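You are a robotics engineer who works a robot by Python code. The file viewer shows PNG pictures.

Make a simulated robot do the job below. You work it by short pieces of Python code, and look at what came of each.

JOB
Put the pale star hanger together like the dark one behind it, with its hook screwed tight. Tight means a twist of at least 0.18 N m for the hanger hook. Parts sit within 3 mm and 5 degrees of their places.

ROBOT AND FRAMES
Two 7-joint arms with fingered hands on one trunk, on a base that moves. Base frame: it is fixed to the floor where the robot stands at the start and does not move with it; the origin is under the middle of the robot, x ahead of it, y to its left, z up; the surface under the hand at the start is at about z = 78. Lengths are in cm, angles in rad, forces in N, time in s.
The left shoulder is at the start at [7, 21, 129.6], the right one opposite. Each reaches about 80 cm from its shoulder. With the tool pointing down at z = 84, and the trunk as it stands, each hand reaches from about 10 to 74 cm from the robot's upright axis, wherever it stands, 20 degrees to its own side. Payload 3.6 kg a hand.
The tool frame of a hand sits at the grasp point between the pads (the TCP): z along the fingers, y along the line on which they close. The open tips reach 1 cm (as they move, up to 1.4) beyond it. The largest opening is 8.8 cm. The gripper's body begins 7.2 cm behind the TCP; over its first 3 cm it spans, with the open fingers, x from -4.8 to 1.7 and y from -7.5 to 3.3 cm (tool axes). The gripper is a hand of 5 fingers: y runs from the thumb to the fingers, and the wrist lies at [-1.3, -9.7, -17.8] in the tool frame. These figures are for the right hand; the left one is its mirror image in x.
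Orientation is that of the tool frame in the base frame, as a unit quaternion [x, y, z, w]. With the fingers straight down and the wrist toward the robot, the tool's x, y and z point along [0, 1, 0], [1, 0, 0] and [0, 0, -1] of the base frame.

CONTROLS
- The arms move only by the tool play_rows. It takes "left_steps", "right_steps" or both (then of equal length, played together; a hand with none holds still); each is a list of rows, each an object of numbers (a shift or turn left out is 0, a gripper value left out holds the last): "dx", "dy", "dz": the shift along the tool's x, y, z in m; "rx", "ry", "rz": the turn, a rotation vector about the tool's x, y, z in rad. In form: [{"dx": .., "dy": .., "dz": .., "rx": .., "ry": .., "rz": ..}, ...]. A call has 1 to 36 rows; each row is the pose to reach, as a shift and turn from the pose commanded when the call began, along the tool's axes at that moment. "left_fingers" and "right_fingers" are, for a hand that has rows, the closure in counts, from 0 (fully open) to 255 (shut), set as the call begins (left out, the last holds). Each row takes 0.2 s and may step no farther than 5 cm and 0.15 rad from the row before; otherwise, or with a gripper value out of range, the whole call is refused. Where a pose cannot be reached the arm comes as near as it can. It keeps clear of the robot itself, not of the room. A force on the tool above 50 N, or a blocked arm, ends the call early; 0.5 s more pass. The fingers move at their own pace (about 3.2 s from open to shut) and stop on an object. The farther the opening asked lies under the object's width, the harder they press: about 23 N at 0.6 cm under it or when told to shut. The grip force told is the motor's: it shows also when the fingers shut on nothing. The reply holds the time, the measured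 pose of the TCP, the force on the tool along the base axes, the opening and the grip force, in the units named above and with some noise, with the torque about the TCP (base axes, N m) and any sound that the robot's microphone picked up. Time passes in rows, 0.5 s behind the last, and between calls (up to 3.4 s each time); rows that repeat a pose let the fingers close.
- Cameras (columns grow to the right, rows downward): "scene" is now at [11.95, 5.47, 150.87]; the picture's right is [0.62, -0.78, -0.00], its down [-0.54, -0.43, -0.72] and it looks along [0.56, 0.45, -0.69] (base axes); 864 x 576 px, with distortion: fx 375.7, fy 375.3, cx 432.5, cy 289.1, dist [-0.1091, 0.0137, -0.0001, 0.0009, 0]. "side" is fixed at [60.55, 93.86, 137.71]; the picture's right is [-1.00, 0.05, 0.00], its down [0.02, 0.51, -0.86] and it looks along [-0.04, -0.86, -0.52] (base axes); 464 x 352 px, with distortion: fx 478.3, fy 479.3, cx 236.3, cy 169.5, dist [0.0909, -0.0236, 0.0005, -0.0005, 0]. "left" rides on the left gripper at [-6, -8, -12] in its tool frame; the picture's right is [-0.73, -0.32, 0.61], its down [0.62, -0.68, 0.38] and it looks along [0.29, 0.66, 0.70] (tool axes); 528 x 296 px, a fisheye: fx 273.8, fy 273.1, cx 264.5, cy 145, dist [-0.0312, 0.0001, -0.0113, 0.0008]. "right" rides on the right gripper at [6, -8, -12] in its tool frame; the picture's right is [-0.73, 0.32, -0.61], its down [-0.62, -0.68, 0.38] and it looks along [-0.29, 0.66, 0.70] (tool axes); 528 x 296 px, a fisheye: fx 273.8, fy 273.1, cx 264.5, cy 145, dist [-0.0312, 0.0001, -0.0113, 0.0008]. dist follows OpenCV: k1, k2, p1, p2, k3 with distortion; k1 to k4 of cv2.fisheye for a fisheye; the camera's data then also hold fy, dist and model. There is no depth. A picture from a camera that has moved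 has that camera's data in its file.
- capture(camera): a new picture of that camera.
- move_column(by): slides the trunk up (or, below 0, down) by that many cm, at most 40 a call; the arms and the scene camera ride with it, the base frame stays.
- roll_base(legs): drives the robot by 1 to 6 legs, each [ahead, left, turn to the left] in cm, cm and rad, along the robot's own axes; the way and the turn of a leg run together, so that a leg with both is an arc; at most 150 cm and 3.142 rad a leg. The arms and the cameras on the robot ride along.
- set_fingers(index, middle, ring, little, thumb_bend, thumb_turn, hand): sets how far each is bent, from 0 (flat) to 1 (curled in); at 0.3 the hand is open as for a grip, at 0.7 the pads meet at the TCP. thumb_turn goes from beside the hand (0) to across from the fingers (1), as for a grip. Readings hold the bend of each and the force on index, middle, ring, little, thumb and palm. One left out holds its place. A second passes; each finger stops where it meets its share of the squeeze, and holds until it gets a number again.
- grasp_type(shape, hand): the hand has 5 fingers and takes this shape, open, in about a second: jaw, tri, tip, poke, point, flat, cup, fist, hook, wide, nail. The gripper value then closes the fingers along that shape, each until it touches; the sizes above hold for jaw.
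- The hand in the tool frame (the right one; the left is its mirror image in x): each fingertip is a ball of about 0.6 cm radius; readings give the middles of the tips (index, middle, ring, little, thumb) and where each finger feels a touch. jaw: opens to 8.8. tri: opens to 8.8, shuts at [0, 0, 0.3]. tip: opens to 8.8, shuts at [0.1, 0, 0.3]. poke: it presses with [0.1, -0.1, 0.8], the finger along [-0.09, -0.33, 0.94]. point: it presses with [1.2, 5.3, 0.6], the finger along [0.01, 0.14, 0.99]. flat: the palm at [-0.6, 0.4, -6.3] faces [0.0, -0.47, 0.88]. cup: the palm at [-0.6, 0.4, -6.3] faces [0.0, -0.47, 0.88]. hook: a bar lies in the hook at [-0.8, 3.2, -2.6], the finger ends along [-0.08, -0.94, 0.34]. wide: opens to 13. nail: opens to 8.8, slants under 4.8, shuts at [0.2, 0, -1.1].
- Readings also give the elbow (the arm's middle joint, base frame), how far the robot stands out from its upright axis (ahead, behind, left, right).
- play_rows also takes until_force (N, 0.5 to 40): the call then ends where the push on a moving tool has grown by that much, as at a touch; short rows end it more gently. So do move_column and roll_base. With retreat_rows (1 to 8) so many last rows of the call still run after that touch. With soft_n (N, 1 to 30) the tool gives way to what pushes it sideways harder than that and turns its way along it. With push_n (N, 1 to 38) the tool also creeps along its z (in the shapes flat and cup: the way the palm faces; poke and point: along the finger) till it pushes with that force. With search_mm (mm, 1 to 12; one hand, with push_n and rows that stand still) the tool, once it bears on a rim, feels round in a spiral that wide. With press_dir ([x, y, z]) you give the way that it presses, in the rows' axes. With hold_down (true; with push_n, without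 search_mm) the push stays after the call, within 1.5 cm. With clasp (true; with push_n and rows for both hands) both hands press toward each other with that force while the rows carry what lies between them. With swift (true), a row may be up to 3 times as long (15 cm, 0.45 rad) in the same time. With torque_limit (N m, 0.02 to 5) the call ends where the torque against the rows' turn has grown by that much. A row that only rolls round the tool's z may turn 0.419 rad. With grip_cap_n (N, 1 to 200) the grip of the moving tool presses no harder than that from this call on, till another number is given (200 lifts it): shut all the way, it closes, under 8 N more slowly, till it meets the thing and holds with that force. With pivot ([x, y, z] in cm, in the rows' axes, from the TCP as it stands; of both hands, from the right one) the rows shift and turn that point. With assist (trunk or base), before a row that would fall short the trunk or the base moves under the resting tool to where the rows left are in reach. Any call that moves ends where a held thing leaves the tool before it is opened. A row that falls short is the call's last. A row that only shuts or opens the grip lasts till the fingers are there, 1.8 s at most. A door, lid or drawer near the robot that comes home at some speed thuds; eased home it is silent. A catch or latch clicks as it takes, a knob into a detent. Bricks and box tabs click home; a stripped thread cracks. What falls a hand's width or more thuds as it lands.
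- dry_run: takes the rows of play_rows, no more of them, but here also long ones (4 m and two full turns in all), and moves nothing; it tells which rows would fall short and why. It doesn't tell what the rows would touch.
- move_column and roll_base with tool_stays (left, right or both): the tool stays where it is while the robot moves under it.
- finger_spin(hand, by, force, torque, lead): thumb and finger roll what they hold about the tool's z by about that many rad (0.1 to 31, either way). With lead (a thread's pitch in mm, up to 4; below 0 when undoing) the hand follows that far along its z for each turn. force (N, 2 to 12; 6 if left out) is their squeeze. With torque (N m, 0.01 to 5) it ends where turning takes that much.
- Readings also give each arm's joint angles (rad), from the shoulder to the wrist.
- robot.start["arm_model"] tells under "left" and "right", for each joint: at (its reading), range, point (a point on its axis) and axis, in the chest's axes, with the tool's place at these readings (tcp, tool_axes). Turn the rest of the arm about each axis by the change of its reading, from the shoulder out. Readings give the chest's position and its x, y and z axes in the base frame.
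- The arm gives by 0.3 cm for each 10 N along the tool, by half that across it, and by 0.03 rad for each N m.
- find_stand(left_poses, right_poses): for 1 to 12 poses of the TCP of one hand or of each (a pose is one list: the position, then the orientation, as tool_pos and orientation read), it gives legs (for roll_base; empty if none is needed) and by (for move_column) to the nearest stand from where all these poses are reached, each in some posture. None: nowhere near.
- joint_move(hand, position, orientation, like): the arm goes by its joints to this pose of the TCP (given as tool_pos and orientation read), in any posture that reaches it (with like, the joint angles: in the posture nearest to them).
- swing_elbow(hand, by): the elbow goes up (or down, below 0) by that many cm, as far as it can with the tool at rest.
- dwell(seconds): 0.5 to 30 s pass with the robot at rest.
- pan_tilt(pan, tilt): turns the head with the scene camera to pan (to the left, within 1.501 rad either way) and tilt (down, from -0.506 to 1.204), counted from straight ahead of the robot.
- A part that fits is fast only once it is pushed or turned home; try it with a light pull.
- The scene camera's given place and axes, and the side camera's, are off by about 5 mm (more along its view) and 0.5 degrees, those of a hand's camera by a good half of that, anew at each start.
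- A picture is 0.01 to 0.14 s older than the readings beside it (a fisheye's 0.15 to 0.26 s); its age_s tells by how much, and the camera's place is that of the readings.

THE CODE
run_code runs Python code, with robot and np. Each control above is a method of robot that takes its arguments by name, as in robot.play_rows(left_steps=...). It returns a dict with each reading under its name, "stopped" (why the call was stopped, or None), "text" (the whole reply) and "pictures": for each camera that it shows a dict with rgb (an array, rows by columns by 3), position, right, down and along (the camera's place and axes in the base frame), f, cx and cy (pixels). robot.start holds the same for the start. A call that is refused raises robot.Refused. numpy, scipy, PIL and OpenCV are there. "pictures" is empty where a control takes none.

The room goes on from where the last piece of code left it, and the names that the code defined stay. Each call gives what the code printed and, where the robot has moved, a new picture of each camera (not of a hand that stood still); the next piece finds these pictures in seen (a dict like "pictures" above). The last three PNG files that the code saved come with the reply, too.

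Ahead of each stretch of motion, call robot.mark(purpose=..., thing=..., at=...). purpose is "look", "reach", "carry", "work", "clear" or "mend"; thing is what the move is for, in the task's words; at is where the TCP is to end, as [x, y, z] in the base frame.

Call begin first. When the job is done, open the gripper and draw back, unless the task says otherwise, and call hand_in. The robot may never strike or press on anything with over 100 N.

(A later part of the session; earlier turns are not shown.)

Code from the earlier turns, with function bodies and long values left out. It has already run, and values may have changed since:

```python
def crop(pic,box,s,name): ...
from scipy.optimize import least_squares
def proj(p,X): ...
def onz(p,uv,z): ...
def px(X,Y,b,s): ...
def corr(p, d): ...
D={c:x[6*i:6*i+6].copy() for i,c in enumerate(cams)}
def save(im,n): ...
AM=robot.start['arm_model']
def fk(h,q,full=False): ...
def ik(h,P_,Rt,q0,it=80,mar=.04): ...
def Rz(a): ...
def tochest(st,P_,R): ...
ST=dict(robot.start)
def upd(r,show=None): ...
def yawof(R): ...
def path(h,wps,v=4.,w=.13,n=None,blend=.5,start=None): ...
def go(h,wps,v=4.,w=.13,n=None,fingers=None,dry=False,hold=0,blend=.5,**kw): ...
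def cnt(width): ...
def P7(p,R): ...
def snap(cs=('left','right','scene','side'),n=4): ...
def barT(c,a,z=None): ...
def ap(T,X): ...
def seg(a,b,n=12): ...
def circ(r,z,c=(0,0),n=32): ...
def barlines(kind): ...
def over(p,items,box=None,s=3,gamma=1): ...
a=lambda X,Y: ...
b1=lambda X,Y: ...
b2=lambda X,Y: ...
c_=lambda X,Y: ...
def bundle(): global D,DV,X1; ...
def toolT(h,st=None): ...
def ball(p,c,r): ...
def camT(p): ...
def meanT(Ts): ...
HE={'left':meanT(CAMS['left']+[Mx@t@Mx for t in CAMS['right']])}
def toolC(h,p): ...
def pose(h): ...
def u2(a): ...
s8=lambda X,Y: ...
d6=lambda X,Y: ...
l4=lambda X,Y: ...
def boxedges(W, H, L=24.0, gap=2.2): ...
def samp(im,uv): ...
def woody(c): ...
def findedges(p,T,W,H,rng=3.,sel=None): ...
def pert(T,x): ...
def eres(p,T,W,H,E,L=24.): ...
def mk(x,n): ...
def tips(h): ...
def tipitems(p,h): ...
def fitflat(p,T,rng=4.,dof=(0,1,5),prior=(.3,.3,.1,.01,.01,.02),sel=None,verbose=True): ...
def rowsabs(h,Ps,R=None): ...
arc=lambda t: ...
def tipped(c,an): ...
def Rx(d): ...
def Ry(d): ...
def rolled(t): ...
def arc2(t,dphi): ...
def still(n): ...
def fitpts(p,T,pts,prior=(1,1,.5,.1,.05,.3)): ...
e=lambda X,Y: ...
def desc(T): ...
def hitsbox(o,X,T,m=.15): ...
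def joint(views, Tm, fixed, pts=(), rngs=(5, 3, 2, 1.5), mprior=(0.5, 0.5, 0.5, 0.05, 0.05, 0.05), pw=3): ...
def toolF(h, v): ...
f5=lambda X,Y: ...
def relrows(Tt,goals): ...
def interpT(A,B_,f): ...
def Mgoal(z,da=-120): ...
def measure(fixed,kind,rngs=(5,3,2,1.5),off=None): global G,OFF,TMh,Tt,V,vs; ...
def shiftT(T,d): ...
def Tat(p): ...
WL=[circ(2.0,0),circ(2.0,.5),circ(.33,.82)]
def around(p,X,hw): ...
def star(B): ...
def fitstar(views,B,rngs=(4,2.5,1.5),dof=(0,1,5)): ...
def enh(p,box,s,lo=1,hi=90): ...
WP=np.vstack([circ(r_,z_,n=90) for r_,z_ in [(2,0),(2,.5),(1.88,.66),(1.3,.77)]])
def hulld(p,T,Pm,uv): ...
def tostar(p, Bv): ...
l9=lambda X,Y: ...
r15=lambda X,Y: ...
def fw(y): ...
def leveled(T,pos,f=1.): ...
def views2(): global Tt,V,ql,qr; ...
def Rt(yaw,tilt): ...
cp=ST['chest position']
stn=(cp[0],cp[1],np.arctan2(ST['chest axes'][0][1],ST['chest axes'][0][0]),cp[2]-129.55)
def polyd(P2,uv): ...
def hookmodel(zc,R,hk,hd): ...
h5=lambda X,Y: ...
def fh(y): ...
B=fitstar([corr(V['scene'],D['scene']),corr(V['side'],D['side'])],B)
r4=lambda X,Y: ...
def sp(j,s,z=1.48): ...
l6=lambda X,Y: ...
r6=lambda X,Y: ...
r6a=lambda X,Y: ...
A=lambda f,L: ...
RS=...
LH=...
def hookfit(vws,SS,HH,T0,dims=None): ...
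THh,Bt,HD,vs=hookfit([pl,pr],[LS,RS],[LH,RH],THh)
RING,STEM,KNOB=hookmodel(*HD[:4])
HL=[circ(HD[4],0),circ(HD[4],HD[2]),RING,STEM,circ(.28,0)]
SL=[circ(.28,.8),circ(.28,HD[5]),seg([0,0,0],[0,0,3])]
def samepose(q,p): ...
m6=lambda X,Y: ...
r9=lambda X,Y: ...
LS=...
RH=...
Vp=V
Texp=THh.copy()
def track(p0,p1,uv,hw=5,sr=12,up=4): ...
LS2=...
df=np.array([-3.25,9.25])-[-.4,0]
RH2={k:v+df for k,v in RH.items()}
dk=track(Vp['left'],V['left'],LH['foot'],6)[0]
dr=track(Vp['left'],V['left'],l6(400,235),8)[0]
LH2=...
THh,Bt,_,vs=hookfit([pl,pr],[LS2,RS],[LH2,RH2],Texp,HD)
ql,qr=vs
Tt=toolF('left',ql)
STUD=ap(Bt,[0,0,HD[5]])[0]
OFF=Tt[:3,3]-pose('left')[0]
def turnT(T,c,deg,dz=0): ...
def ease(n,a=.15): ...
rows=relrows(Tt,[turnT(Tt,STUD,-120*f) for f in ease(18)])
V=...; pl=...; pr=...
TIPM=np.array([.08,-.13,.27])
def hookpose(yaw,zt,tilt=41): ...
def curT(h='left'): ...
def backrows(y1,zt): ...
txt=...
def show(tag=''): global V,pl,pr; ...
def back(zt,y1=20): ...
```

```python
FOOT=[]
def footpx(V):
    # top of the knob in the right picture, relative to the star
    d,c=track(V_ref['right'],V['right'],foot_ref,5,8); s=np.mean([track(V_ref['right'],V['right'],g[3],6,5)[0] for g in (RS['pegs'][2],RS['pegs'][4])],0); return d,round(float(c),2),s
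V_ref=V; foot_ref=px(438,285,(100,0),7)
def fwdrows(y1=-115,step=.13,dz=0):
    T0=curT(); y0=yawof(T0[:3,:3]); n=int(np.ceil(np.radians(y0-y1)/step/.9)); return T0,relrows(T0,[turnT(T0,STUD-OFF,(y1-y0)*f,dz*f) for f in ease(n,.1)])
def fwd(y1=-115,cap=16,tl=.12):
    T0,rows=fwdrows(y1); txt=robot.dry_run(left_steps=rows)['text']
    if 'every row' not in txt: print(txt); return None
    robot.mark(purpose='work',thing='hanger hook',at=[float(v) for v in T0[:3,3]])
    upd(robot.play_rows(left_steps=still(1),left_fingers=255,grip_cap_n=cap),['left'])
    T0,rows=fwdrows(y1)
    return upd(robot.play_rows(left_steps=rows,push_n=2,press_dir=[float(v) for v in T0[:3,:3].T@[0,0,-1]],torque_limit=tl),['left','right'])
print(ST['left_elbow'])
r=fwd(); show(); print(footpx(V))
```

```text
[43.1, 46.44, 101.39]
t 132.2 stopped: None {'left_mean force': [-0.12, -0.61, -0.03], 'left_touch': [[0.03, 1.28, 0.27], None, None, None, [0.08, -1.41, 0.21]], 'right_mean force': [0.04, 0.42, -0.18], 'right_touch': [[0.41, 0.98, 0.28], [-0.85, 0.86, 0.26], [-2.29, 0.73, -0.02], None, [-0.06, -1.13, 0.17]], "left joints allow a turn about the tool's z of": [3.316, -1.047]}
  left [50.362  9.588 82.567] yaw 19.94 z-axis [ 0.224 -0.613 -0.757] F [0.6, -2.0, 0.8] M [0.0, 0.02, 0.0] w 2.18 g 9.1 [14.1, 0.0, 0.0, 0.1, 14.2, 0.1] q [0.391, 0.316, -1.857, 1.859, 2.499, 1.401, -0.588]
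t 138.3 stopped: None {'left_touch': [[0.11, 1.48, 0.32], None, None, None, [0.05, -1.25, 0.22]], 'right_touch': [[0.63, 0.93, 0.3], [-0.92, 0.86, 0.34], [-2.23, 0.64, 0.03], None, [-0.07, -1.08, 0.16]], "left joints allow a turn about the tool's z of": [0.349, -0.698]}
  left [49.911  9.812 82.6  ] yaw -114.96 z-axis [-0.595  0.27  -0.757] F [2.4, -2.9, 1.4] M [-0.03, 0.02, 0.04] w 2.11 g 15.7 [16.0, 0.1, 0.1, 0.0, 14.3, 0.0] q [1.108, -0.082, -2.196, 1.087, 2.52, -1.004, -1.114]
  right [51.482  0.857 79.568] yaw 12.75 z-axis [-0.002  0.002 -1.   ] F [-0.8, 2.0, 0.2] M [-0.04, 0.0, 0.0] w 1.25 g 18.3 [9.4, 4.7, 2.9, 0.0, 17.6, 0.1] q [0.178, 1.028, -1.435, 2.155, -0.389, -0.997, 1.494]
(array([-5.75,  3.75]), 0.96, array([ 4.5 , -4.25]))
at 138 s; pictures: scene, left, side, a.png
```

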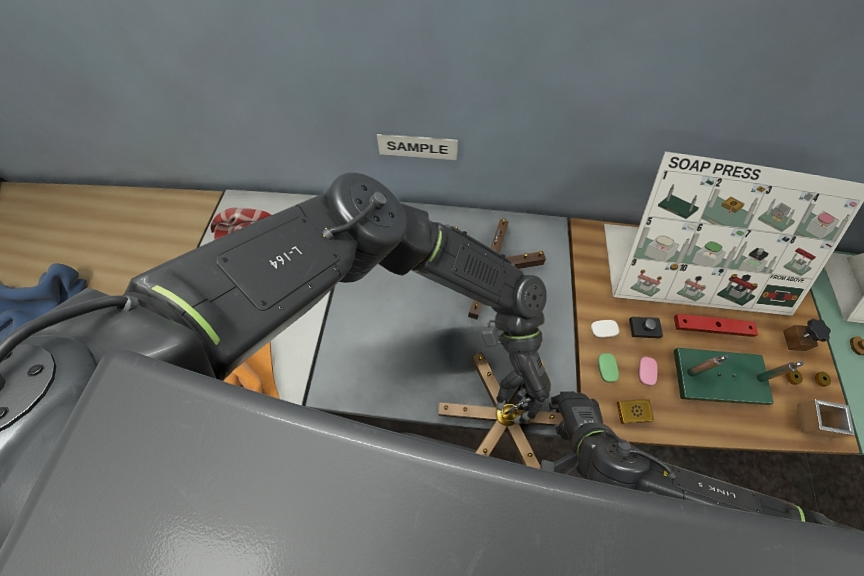

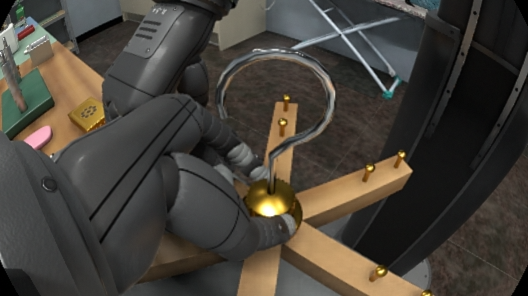

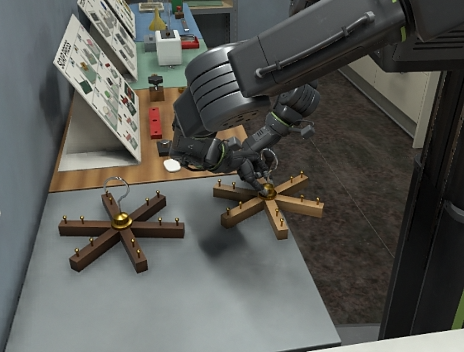

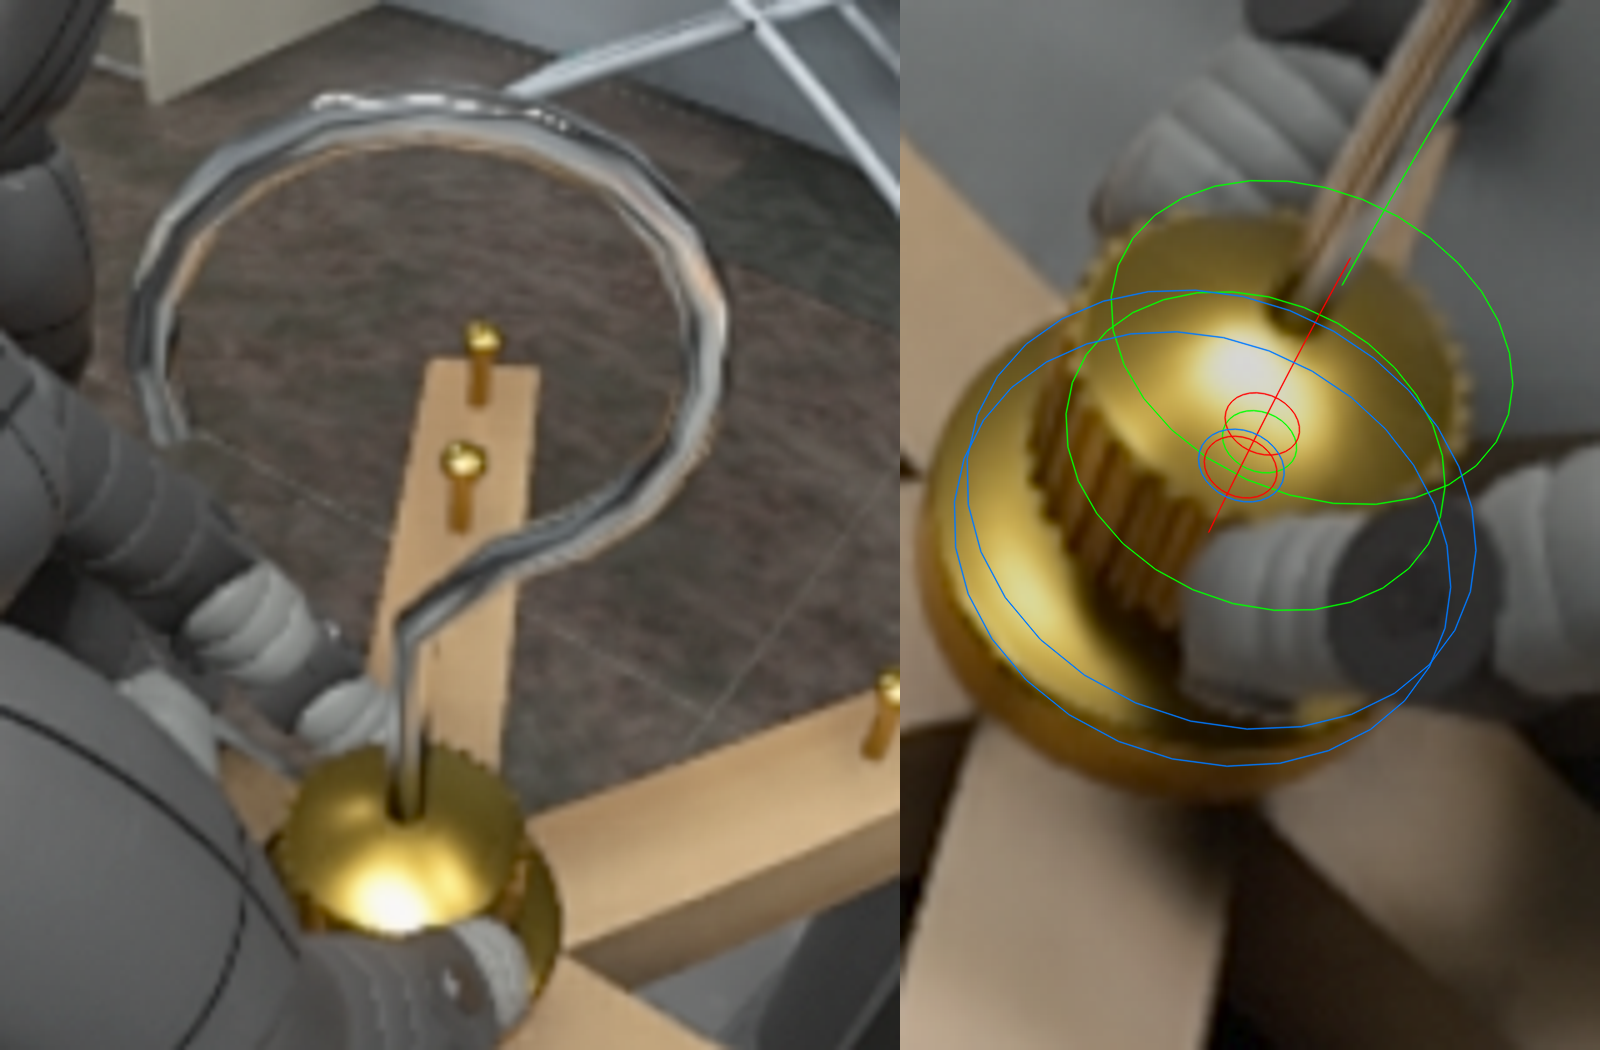

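```python
r=upd(robot.play_rows(left_steps=still(1),left_fingers=cnt(4.1)),['left','right']); print(ST['left_elbow'])
V=snap(); pl=corr(V['left'],D['left']); pr=corr(V['right'],D['right'])
save(np.hstack([over(samepose(qr,V_ref['right']),[],(95,15,195,120),8,.7),over(samepose(qr,pr),[],(95,15,195,120),8,.7)]),'a.png')
# swivel map of the wrist bend
def swivels(T):
    out=[]; rng_=np.random.default_rng(0); rg=np.array(AM['left']['range'])
    for k in range(14):
        q,e_,m=ik('left',*tochest(stn,T[:3,3],T[:3,:3]),rng_.uniform(rg[:,0],rg[:,1])*[1,.5,0,1,1,1,1]+[0,0,-1,0,0,0,0],it=15); q,e_,m=ik('left',*tochest(stn,T[:3,3],T[:3,:3]),q,it=15); q,e_,m=ik('left',*tochest(stn,T[:3,3],T[:3,:3]),q,it=15)
        if e_<.1: out.append(np.r_[q,fk('left',q,True)[2][3]+cp])
    return np.array(sorted(out,key=lambda v:v[2]))
for y in (20,-20,-60,-115): print(y); print(swivels(hookpose(y,82.3)).round(2))
```

```text
t 140.0 stopped: None {'left_mean force': [0.38, -0.74, 0.75], 'right_mean force': [-0.34, 0.85, 0.26], 'right_touch': [[0.62, 0.92, 0.3], [-0.88, 0.82, 0.24], [-2.29, 0.79, 0.01], None, [-0.14, -1.13, 0.23]], "left joints allow a turn about the tool's z of": [0.349, -0.698]}
  left [49.923  9.898 82.475] yaw -114.84 z-axis [-0.596  0.267 -0.757] F [0.5, -0.7, 0.3] M [0.0, 0.0, -0.05] w 4.03 g 0.1 [0.1, 0.0, 0.0, 0.0, 0.1, 0.0] q [1.108, -0.082, -2.196, 1.089, 2.52, -1.002, -1.114]
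  right [51.392  0.671 79.475] yaw 12.87 z-axis [-0.002  0.003 -1.   ] F [0.7, -0.4, -0.2] M [0.0, 0.0, 0.02] w 1.26 g 18.2 [9.4, 5.0, 2.9, 0.0, 17.2, 0.0] q [0.18, 1.03, -1.435, 2.155, -0.389, -0.995, 1.494]
[58.69, 34.48, 114.34]
20
[[  0.12   0.36  -1.55   1.86   2.37   1.21  -0.79  35.83  47.25 100.06]
 [  0.07   0.36  -1.49   1.86  -0.8   -1.18   2.3   34.35  47.18  99.89]
 [ -0.07   0.34  -1.34   1.86  -0.85  -1.07   2.2   30.63  46.63  99.69]
 [ -0.08   0.34  -1.33   1.86  -0.85  -1.07   2.19  30.37  46.58  99.69]]
-20
[[  1.14   0.16  -2.53   1.9    2.61   0.96  -0.19  58.92  42.18 114.7 ]
 [  0.65   0.51  -1.9    1.9    2.72   0.66  -0.95  48.36  51.71 106.63]
 [  0.32   0.55  -1.51   1.9   -0.21  -0.57   1.69  41.01  52.63 103.35]
 [ -0.55  -0.13  -0.36   1.9   -2.61   0.86   2.96  18.76  34.13 102.18]
 [ -0.55  -0.13  -0.36   1.9   -2.61   0.86   2.96  18.76  34.13 102.18]]
-60
[[  1.29   0.12  -2.53   1.66   1.6    0.28   0.49  60.9   41.01 118.77]
 [  1.13   0.29  -2.28   1.66   1.06   0.05   0.84  58.57  45.54 115.16]
 [  1.13   0.29  -2.26   1.66  -2.23  -0.04  -2.17  58.41  45.74 114.97]
 [  1.11   0.31  -2.24   1.66  -2.82  -0.03  -1.6   58.11  46.1  114.6 ]
 [  1.1    0.31  -2.22   1.66  -0.2    0.02   2.06  57.94  46.29 114.4 ]
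 [  1.1    0.32  -2.22   1.66   2.82  -0.03  -0.97  57.89  46.34 114.34]
 [  0.17   0.34  -0.97   1.66  -1.99   0.94   2.96  38.76  46.94 100.5 ]]
-115
[[  1.24  -0.24  -2.53   1.04  -0.14   0.96   1.79  59.19  30.19 117.82]
 [  1.24  -0.24  -2.53   1.04  -0.14   0.96   1.79  59.19  30.19 117.82]
 [  1.17  -0.15  -2.34   1.04   2.73  -0.99  -1.21  58.92  32.28 115.96]
 [  1.1   -0.09  -2.18   1.04  -0.63   1.04   2.03  58.32  33.8  114.22]
 [  0.76   0.01  -1.54   1.04  -1.36   1.35   2.25  53.25  36.39 107.27]
 [  0.74   0.01  -1.5    1.04  -1.4    1.37   2.25  52.89  36.36 106.94]
 [  0.74   0.01  -1.5    1.04  -1.4    1.37   2.25  52.88  36.36 106.93]]
at 140 s; pictures: scene, left, side, a.png
```

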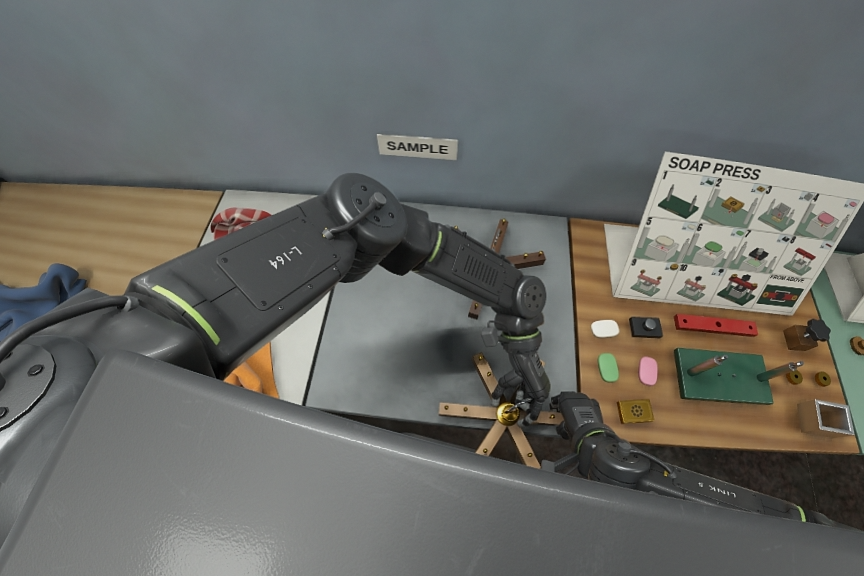

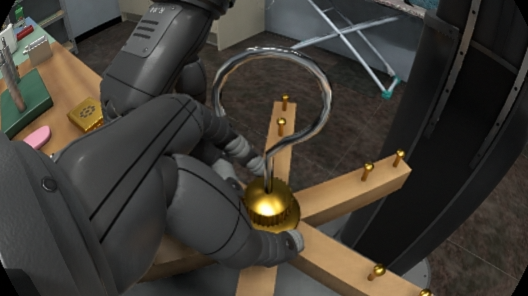

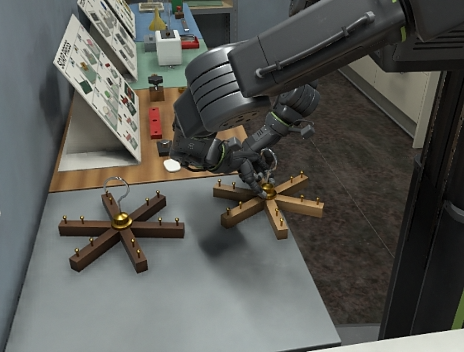

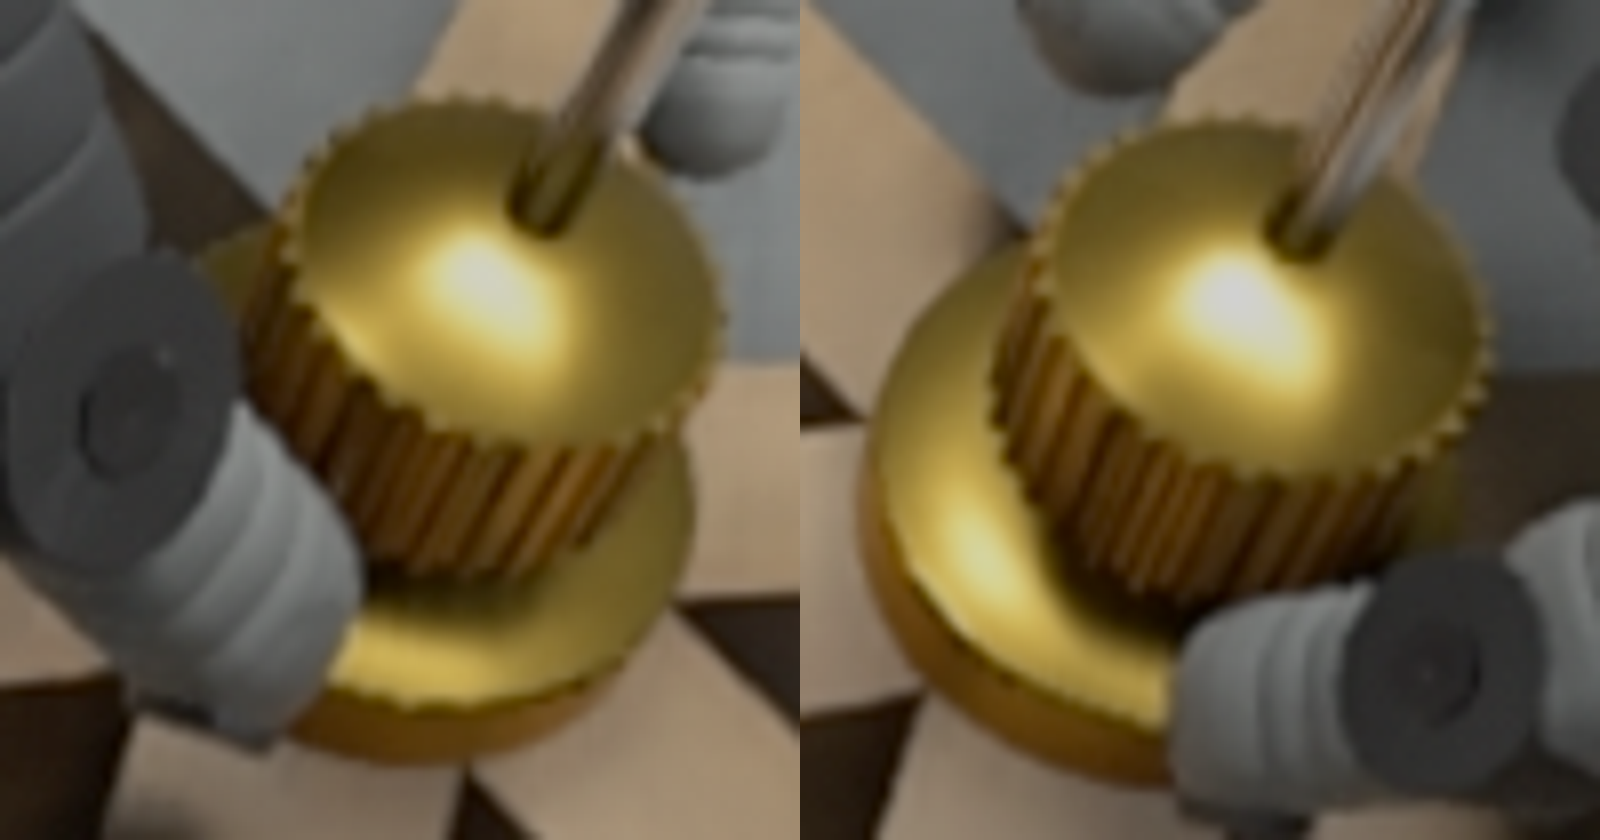

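```python
def gapfit(wash,sil,rim,foot):
    knob=KNOB.copy(); knob[:,:2]*=HD[4]/1.4
    def f(x):
        Tw=shiftT(Bt,[x[0],x[1],0]); Th=shiftT(Tw,[x[3],x[4],.8+x[2]])
        return np.r_[hulld(qr,Tw,WP,wash),hulld(qr,Th,knob,sil),polyd(proj(qr,ap(Th,circ(HD[4],HD[2],n=70))),rim),proj(qr,ap(Th,[0,0,HD[3]]))[0]-foot,x[3:]/.004]
    s=least_squares(f,np.zeros(5),x_scale=.1); print('star shift',s.x[:2],'gap %.3f'%s.x[2],'rms %.2f'%np.sqrt(np.mean(s.fun**2))); return s.x
g8=lambda X,Y:px(X,Y,(95,15),8); g8b=lambda X,Y:px(X-800,Y,(95,15),8)
gapfit(A(g8,[(200,255),(255,218),(680,430),(697,510),(680,610),(630,685),(560,738),(470,763),(400,768),(320,755)]),A(g8,[(340,130),(400,100),(460,94),(530,105),(660,175),(710,250),(728,320),(712,390),(285,215)]),A(g8,[(400,405),(470,440),(560,450),(630,440)]),g8(538,205))
xs=gapfit(A(g8b,[(1030,235),(960,272),(900,340),(865,430),(857,510),(880,600),(940,690),(1030,755),(1100,780),(1160,788)]),A(g8b,[(1100,150),(1160,118),(1220,112),(1290,122),(1430,200),(1480,275),(1497,350),(1480,415),(1040,235)]),A(g8b,[(1150,430),(1230,468),(1320,480),(1400,465)]),g8b(1299,230))
Bl=fitstar([pl],B,rngs=(6,4,2.5,1.5),dof=(0,1,5)); Bs_=fitstar([corr(V['scene'],D['scene']),corr(V['side'],D['side'])],B)
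crop(V['side'],(90,140,330,260),6,'a.png')
```

```text
star shift [-0.032 -0.043] gap 0.344 rms 0.89
star shift [-0.346 -0.045] gap 0.304 rms 0.76
star pos [50.065  9.708 80.39 ] yaw 98.28 up [0. 0. 1.] 166 med 0.27
star pos [49.837  9.607 80.39 ] yaw 98.23 up [0. 0. 1.] 412 med 0.20
at 140 s; pictures: a.png
```

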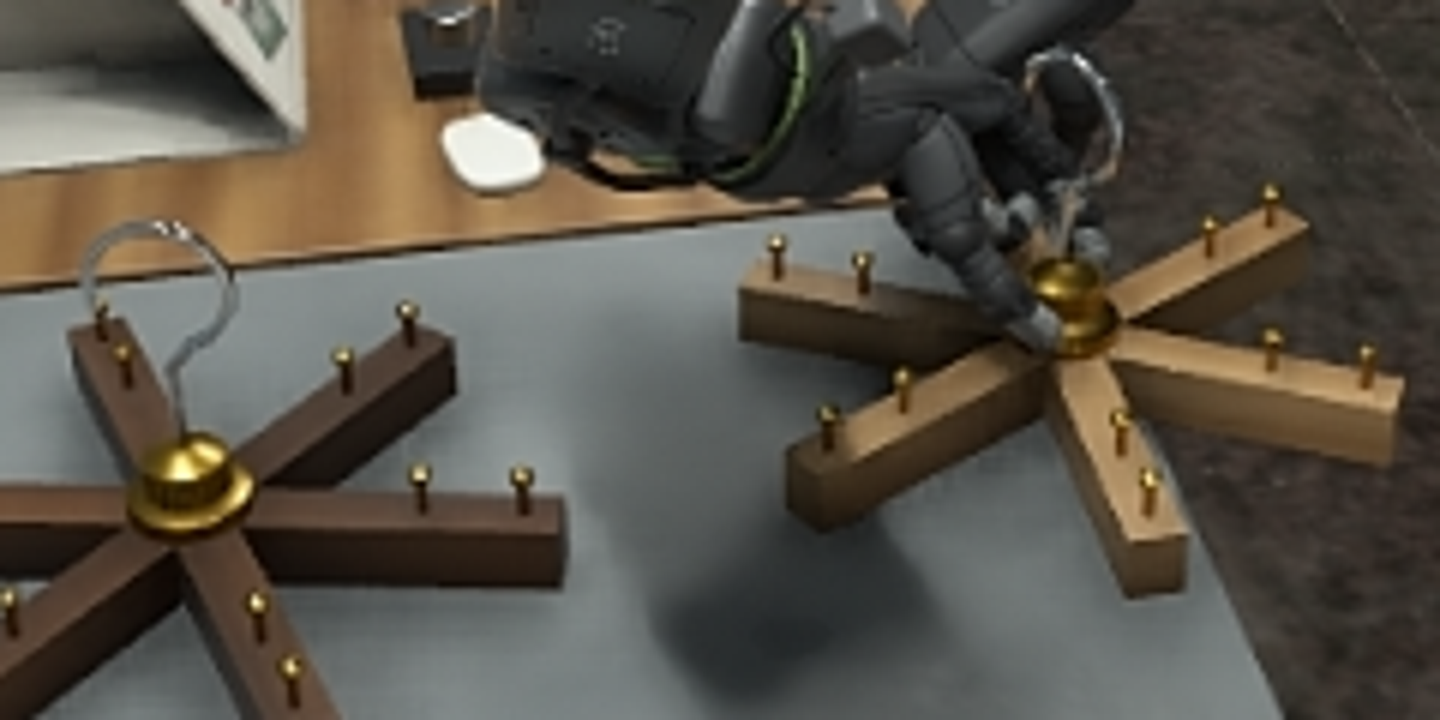

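```python
GAP=.304; Bcur=Bs_
footL=px(425,820,(190,30),5)
def axisL(V,gap):
    p=corr(V['left'],D['left']); d,c=track(V_ref['left'],V['left'],footL,5,10); X=onz(p,footL+d,81.19+gap+HD[3]); Bl=fitstar([p],Bcur,rngs=(6,4,2.5,1.5),dof=(0,1,5))
    print('foot',footL+d,round(float(c),2),X,'star',Bl[:2,3]); return X,Bl[:3,3]
def backrows(c,zt,y1=20):
    T0=curT(); y0=yawof(T0[:3,:3]); R=Rt(y0,41); T1=np.eye(4); T1[:3,:3]=R; T1[:3,3]=np.r_[c[:2],zt]-R@TIPM; n=int(np.ceil(np.radians(y1-y0)/.145/.9))
    return relrows(T0,[turnT(interpT(T0,T1,min(1,f*3)),np.array(c),(y1-y0)*f) for f in ease(n,.1)])
def back(c,zt):
    rows=backrows(c,zt); txt=robot.dry_run(left_steps=rows)['text']
    if 'every row' not in txt: print(txt); return None
    robot.mark(purpose='work',thing='hanger hook',at=[float(c[0]),float(c[1]),float(zt+.25)])
    return upd(robot.play_rows(left_steps=rows),['left'])
X,Xs=axisL(V,GAP); c=(X+Xs)/2
if np.linalg.norm(X[:2]-Xs[:2])<.3:
    r=back(c,81.19+GAP+.82); show(); X,Xs=axisL(V,GAP); print(ap(curT(),TIPM),ST['left_elbow'])
```

```text
star pos [50.065  9.708 80.39 ] yaw 98.28 up [0. 0. 1.] 166 med 0.27
foot [268.   190.25] 0.85 [50.102  9.68  83.117] star [50.065  9.708]
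t 144.3 stopped: None {'right_touch': [[0.5, 1.04, 0.28], [-0.87, 0.93, 0.33], [-2.29, 0.82, 0.07], None, [-0.1, -1.16, 0.07]], "left joints allow a turn about the tool's z of": [3.316, -1.047]}
  left [50.199  9.768 82.659] yaw 19.77 z-axis [ 0.221 -0.613 -0.758] F [0.1, 0.4, 0.9] M [-0.01, -0.02, 0.02] w 4.03 g 0.1 [0.0, 0.0, 0.0, 0.0, 0.1, 0.0] q [0.374, 0.33, -1.84, 1.871, 2.489, 1.391, -0.609]
star pos [50.064  9.634 80.39 ] yaw 98.54 up [0. 0. 1.] 67 med 0.27
foot [277.   194.75] 0.98 [50.069  9.552 83.117] star [50.064  9.634]
[[50.116  9.616 82.402]] [42.27, 46.52, 101.36]
at 144 s; pictures: scene, left, side, a.png
```

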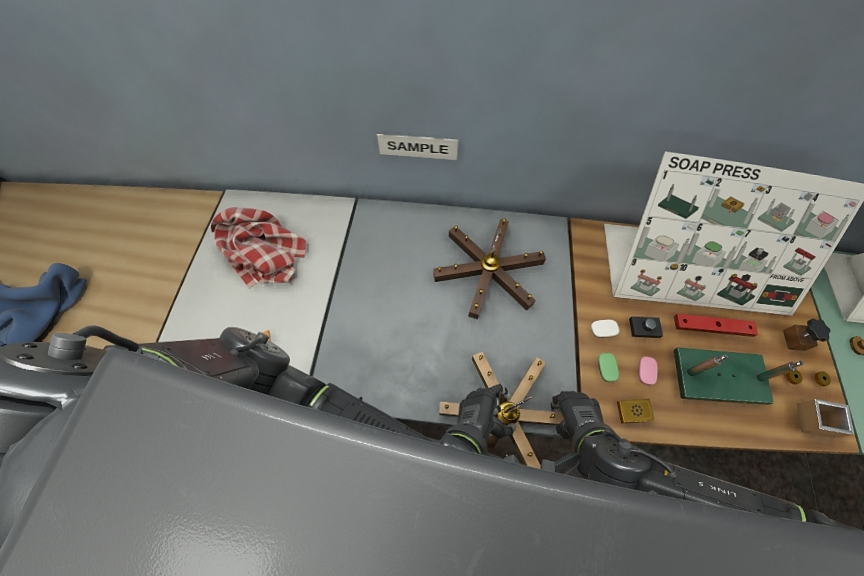

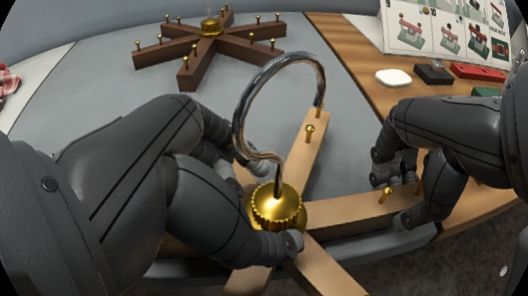

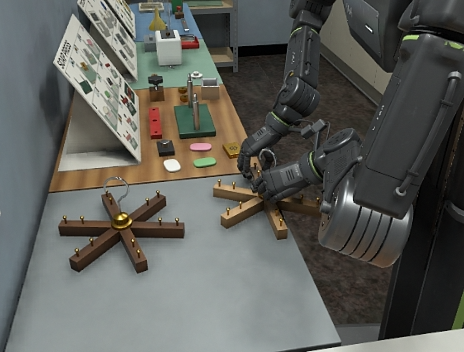

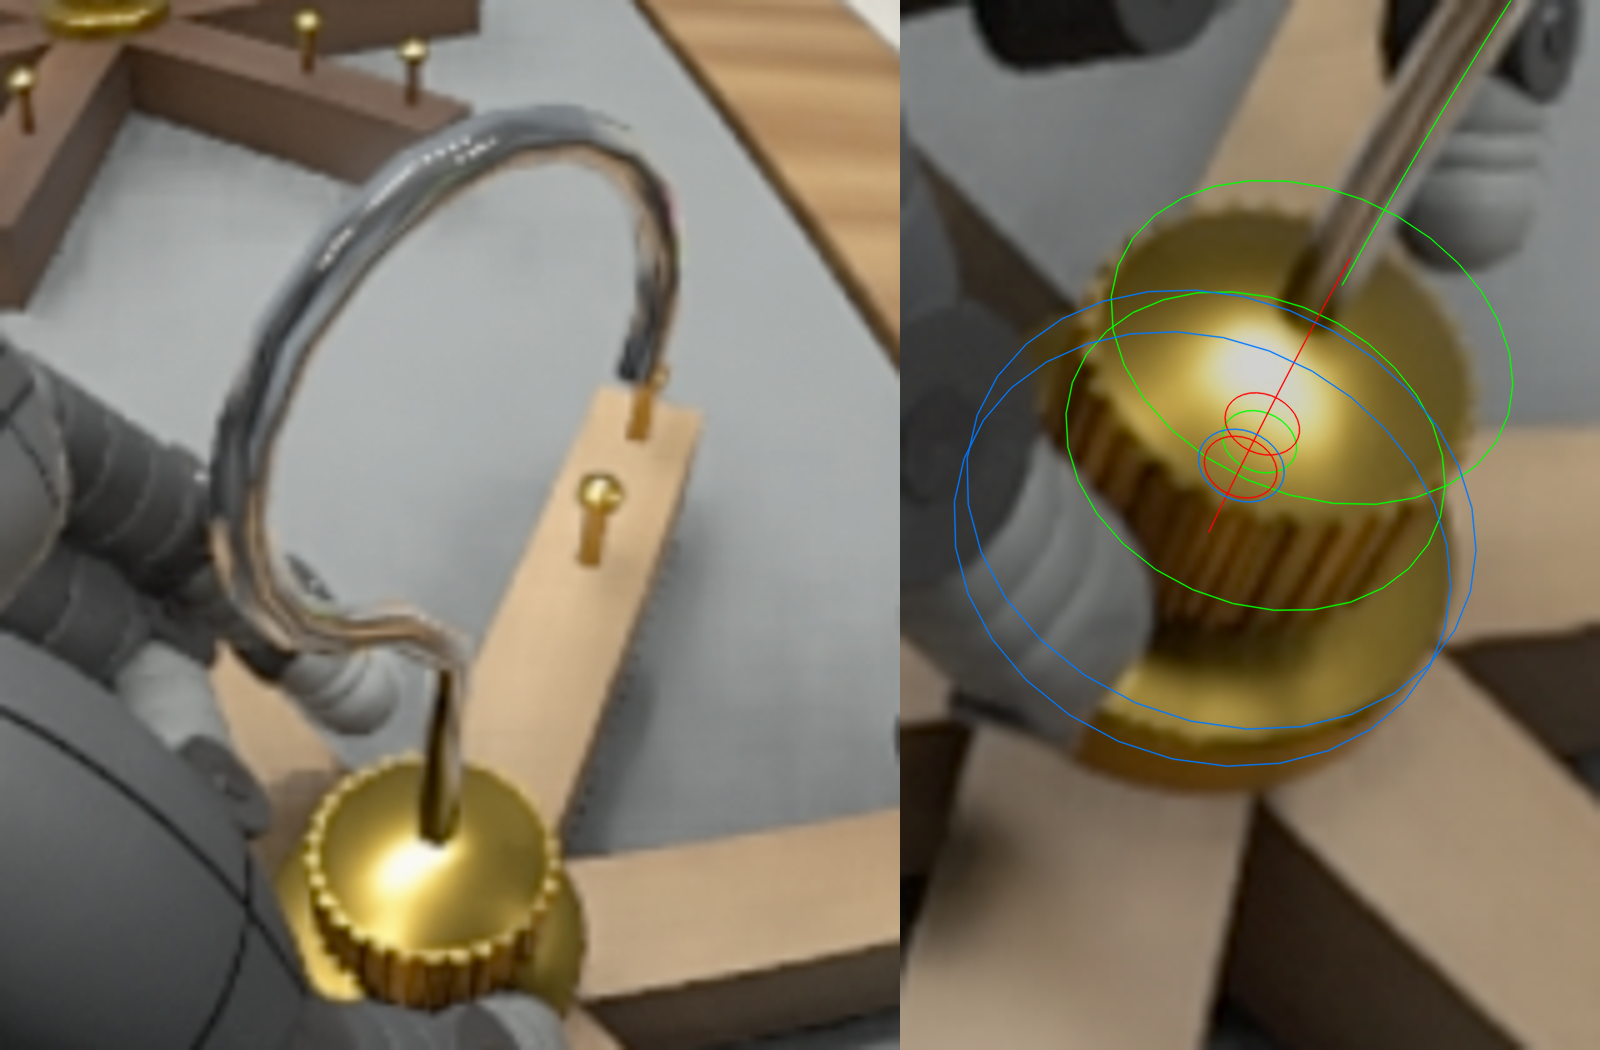

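```python
import inspect
print(GAP)
show()
print(axisL(V,GAP))
print(ap(curT(),TIPM), yawof(curT()[:3,:3]))
```

```text
0.304
star pos [50.067  9.636 80.39 ] yaw 98.53 up [0. 0. 1.] 66 med 0.26
foot [277.   194.75] 0.98 [50.069  9.552 83.117] star [50.067  9.636]
(array([50.069,  9.552, 83.117]), array([50.067,  9.636, 80.39 ]))
[[50.116  9.616 82.402]] 19.76626354136621
at 144 s; pictures: a.png
```

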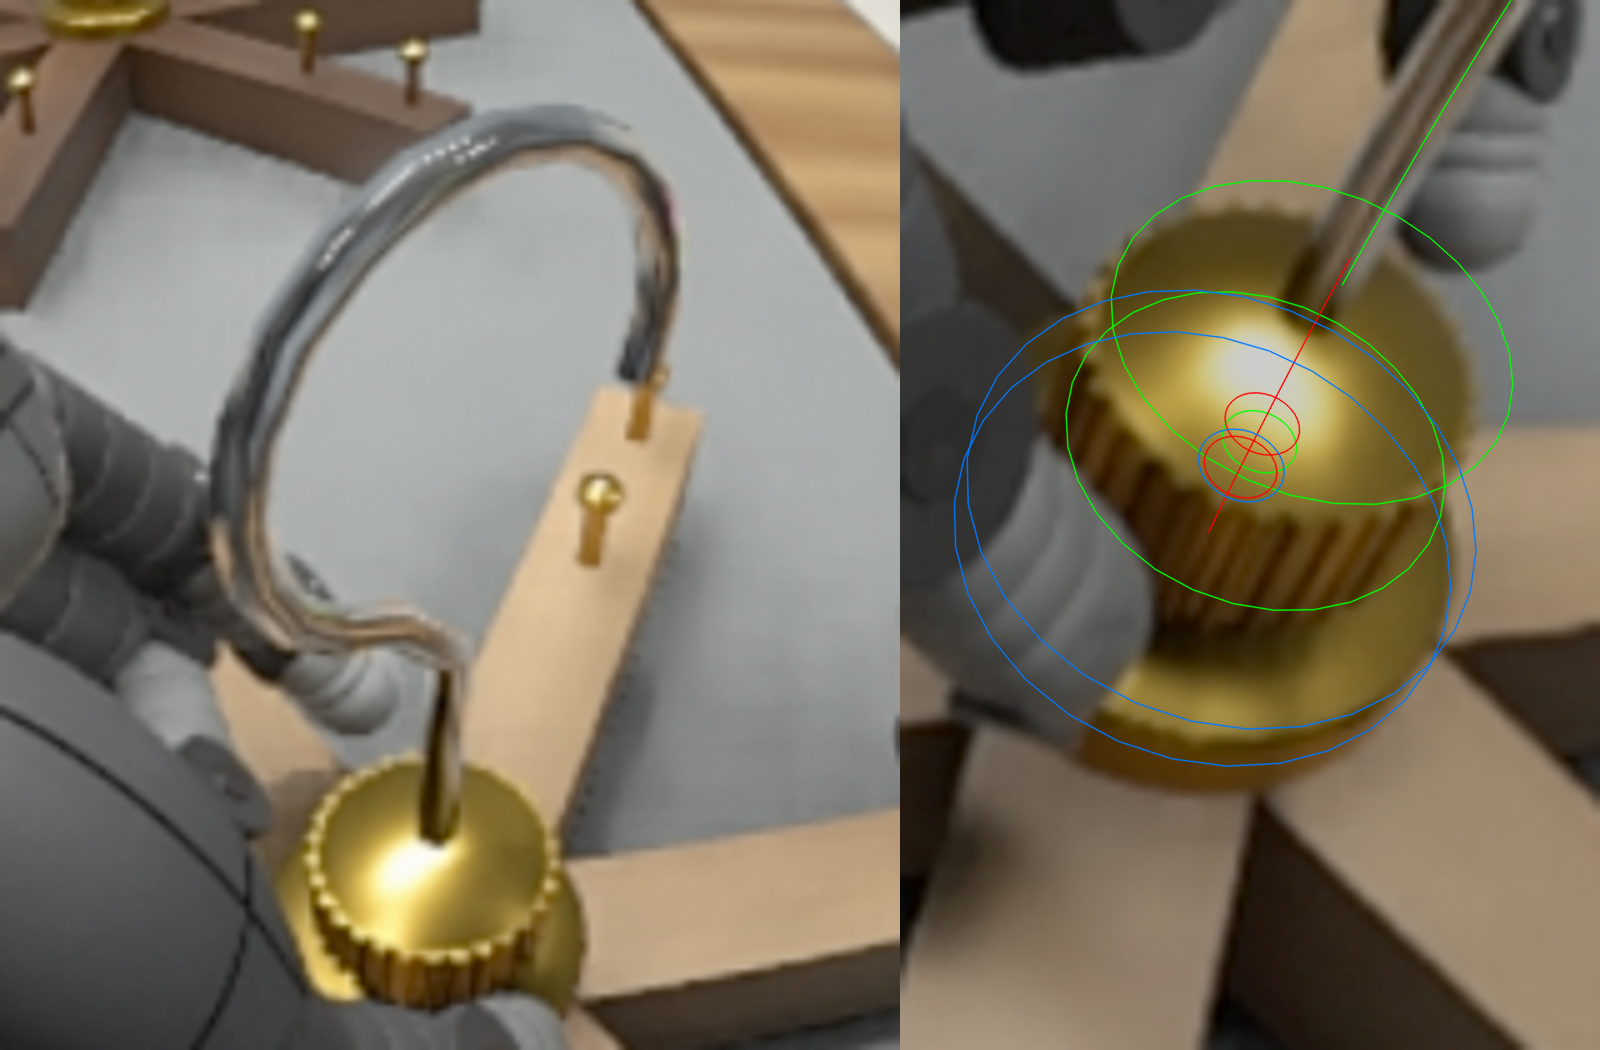

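```python
def fwdrows2(c,y1=-115,step=.13):
    T0=curT(); y0=yawof(T0[:3,:3]); n=int(np.ceil(np.radians(y0-y1)/step/.9)); return T0,relrows(T0,[turnT(T0,np.r_[c[:2],82.4],(y1-y0)*f) for f in ease(n,.1)])
def fwd2(c,y1=-115,cap=16,tl=.12,step=.13):
    T0,rows=fwdrows2(c,y1,step); txt=robot.dry_run(left_steps=rows)['text']
    if 'every row' not in txt: print(txt); return None
    robot.mark(purpose='work',thing='hanger hook',at=[float(v) for v in T0[:3,3]])
    upd(robot.play_rows(left_steps=still(1),left_fingers=255,grip_cap_n=cap),['left'])
    T0,rows=fwdrows2(c,y1,step)
    return upd(robot.play_rows(left_steps=rows,push_n=2,press_dir=[float(v) for v in T0[:3,:3].T@[0,0,-1]],torque_limit=tl),['left','right'])
r=fwd2(np.array([50.08,9.6]))
print(r['text'])
show(); print(axisL(V,GAP-.04)); print(ap(curT(),TIPM))
```

```text
t 146.2 stopped: None {'left_mean force': [0.37, 0.47, 0.66], 'left_touch': [[-0.03, 1.23, 0.45], None, None, None, [0.04, -1.4, 0.35]], 'right_mean force': [-0.25, -0.28, 0.07], 'right_touch': [[0.45, 1.05, 0.3], [-0.95, 0.76, 0.2], [-2.33, 0.71, 0.0], None, [0.0, -1.09, 0.24]], "left joints allow a turn about the tool's z of": [3.316, -1.047]}
  left [50.366  9.825 82.718] yaw 19.68 z-axis [ 0.222 -0.614 -0.757] F [3.4, 1.6, 5.3] M [0.02, -0.1, -0.03] w 1.96 g 16.0 [19.7, 0.0, 0.0, 0.0, 14.5, 0.0] q [0.375, 0.33, -1.836, 1.874, 2.487, 1.393, -0.609]
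t 152.3 stopped: None {'left_touch': [[-0.05, 1.07, 0.41], None, None, None, [0.01, -1.57, 0.36]], 'right_touch': [[0.64, 1.03, 0.45], [-1.0, 0.93, 0.34], [-2.43, 0.81, -0.04], None, [-0.07, -1.12, 0.24]], "left joints allow a turn about the tool's z of": [0.349, -0.698]}
  left [49.794  9.428 82.791] yaw -114.81 z-axis [-0.596  0.269 -0.756] F [1.0, 0.6, 2.2] M [-0.03, 0.01, -0.03] w 1.92 g 15.9 [14.9, 0.1, 0.1, 0.0, 14.8, 0.0] q [1.127, -0.101, -2.218, 1.091, 2.559, -0.988, -1.117]
  right [51.377  0.676 79.495] yaw 12.94 z-axis [-0.001  0.003 -1.   ] F [-0.4, -0.3, -0.6] M [-0.02, -0.06, 0.02] w 1.16 g 18.3 [9.1, 5.0, 1.8, 0.1, 17.3, 0.0] q [0.178, 1.03, -1.435, 2.157, -0.389, -0.995, 1.494]
time: 152.3
left_tool_pos: [49.88, 9.33, 82.85]
left_orientation: [0.915, -0.202, -0.341, -0.072]
left_contact_force: [1.0, 0.6, 2.2]
left_moment: [-0.03, 0.01, -0.03]
left_width: 1.92
left_gripper_force: 15.9
left_shape: tip
left_bend: [0.63, 1.0, 1.0, 1.0, 0.58, 1.0]
left_finger forces: [14.9, 0.1, 0.1, 0.0, 14.8, 0.0]
left_fingertips: [[0.08, 1.34, 0.27], [0.84, -0.22, -4.84], [2.05, -0.38, -5.57], [3.06, -0.48, -5.87], [-0.1, -1.91, 0.21]]
left_touch: [[-0.05, 1.07, 0.41], -, -, -, [0.01, -1.57, 0.36]]
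left_joint angles: [1.127, -0.101, -2.218, 1.091, 2.559, -0.988, -1.117]
left_elbow: [58.62, 33.98, 114.56]
right_tool_pos: [51.44, 0.69, 79.49]
right_orientation: [0.623, 0.782, 0.0, -0.002]
right_contact_force: [-0.4, -0.3, -0.6]
right_moment: [-0.02, -0.06, 0.02]
right_width: 1.16
right_gripper_force: 18.3
right_shape: jaw
right_bend: [0.63, 0.64, 0.65, 0.69, 0.63, 1.0]
right_finger forces: [9.1, 5.0, 1.8, 0.1, 17.3, 0.0]
right_fingertips: [[0.6, 1.31, 0.32], [-0.95, 1.31, 0.39], [-2.39, 1.14, -0.03], [-3.63, 0.75, -1.0], [-0.05, -1.43, 0.15]]
right_touch: [[0.64, 1.03, 0.45], [-1.0, 0.93, 0.34], [-2.43, 0.81, -0.04], -, [-0.07, -1.12, 0.24]]
right_joint angles: [0.178, 1.03, -1.435, 2.157, -0.389, -0.995, 1.494]
right_elbow: [36.37, -27.64, 111.53]
left joints allow a turn about the tool's z of: [0.349, -0.698]
trunk travel left (down, up): [-83.0, 11.0]
robot x, y, heading: [25.36, 18.28, 0.001]
stands out: [45.9, 26.7, 26.8, 52.5]
chest position: [25.52, 18.18, 129.43]
chest axes: [[1.0, 0.0042, -0.0019], [-0.0042, 1.0, 0.0014], [0.0019, -0.0014, 1.0]]
head pan, tilt: [0.25, 1.098]
star pos [49.848  9.791 80.39 ] yaw 98.69 up [0. 0. 1.] 168 med 0.22
foot [276. 199.] 0.79 [49.885  9.762 83.077] star [49.848  9.791]
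(array([49.885,  9.762, 83.077]), array([49.848,  9.791, 80.39 ]))
[[49.742  9.593 82.533]]
at 152 s; pictures: scene, left, side, a.png
```

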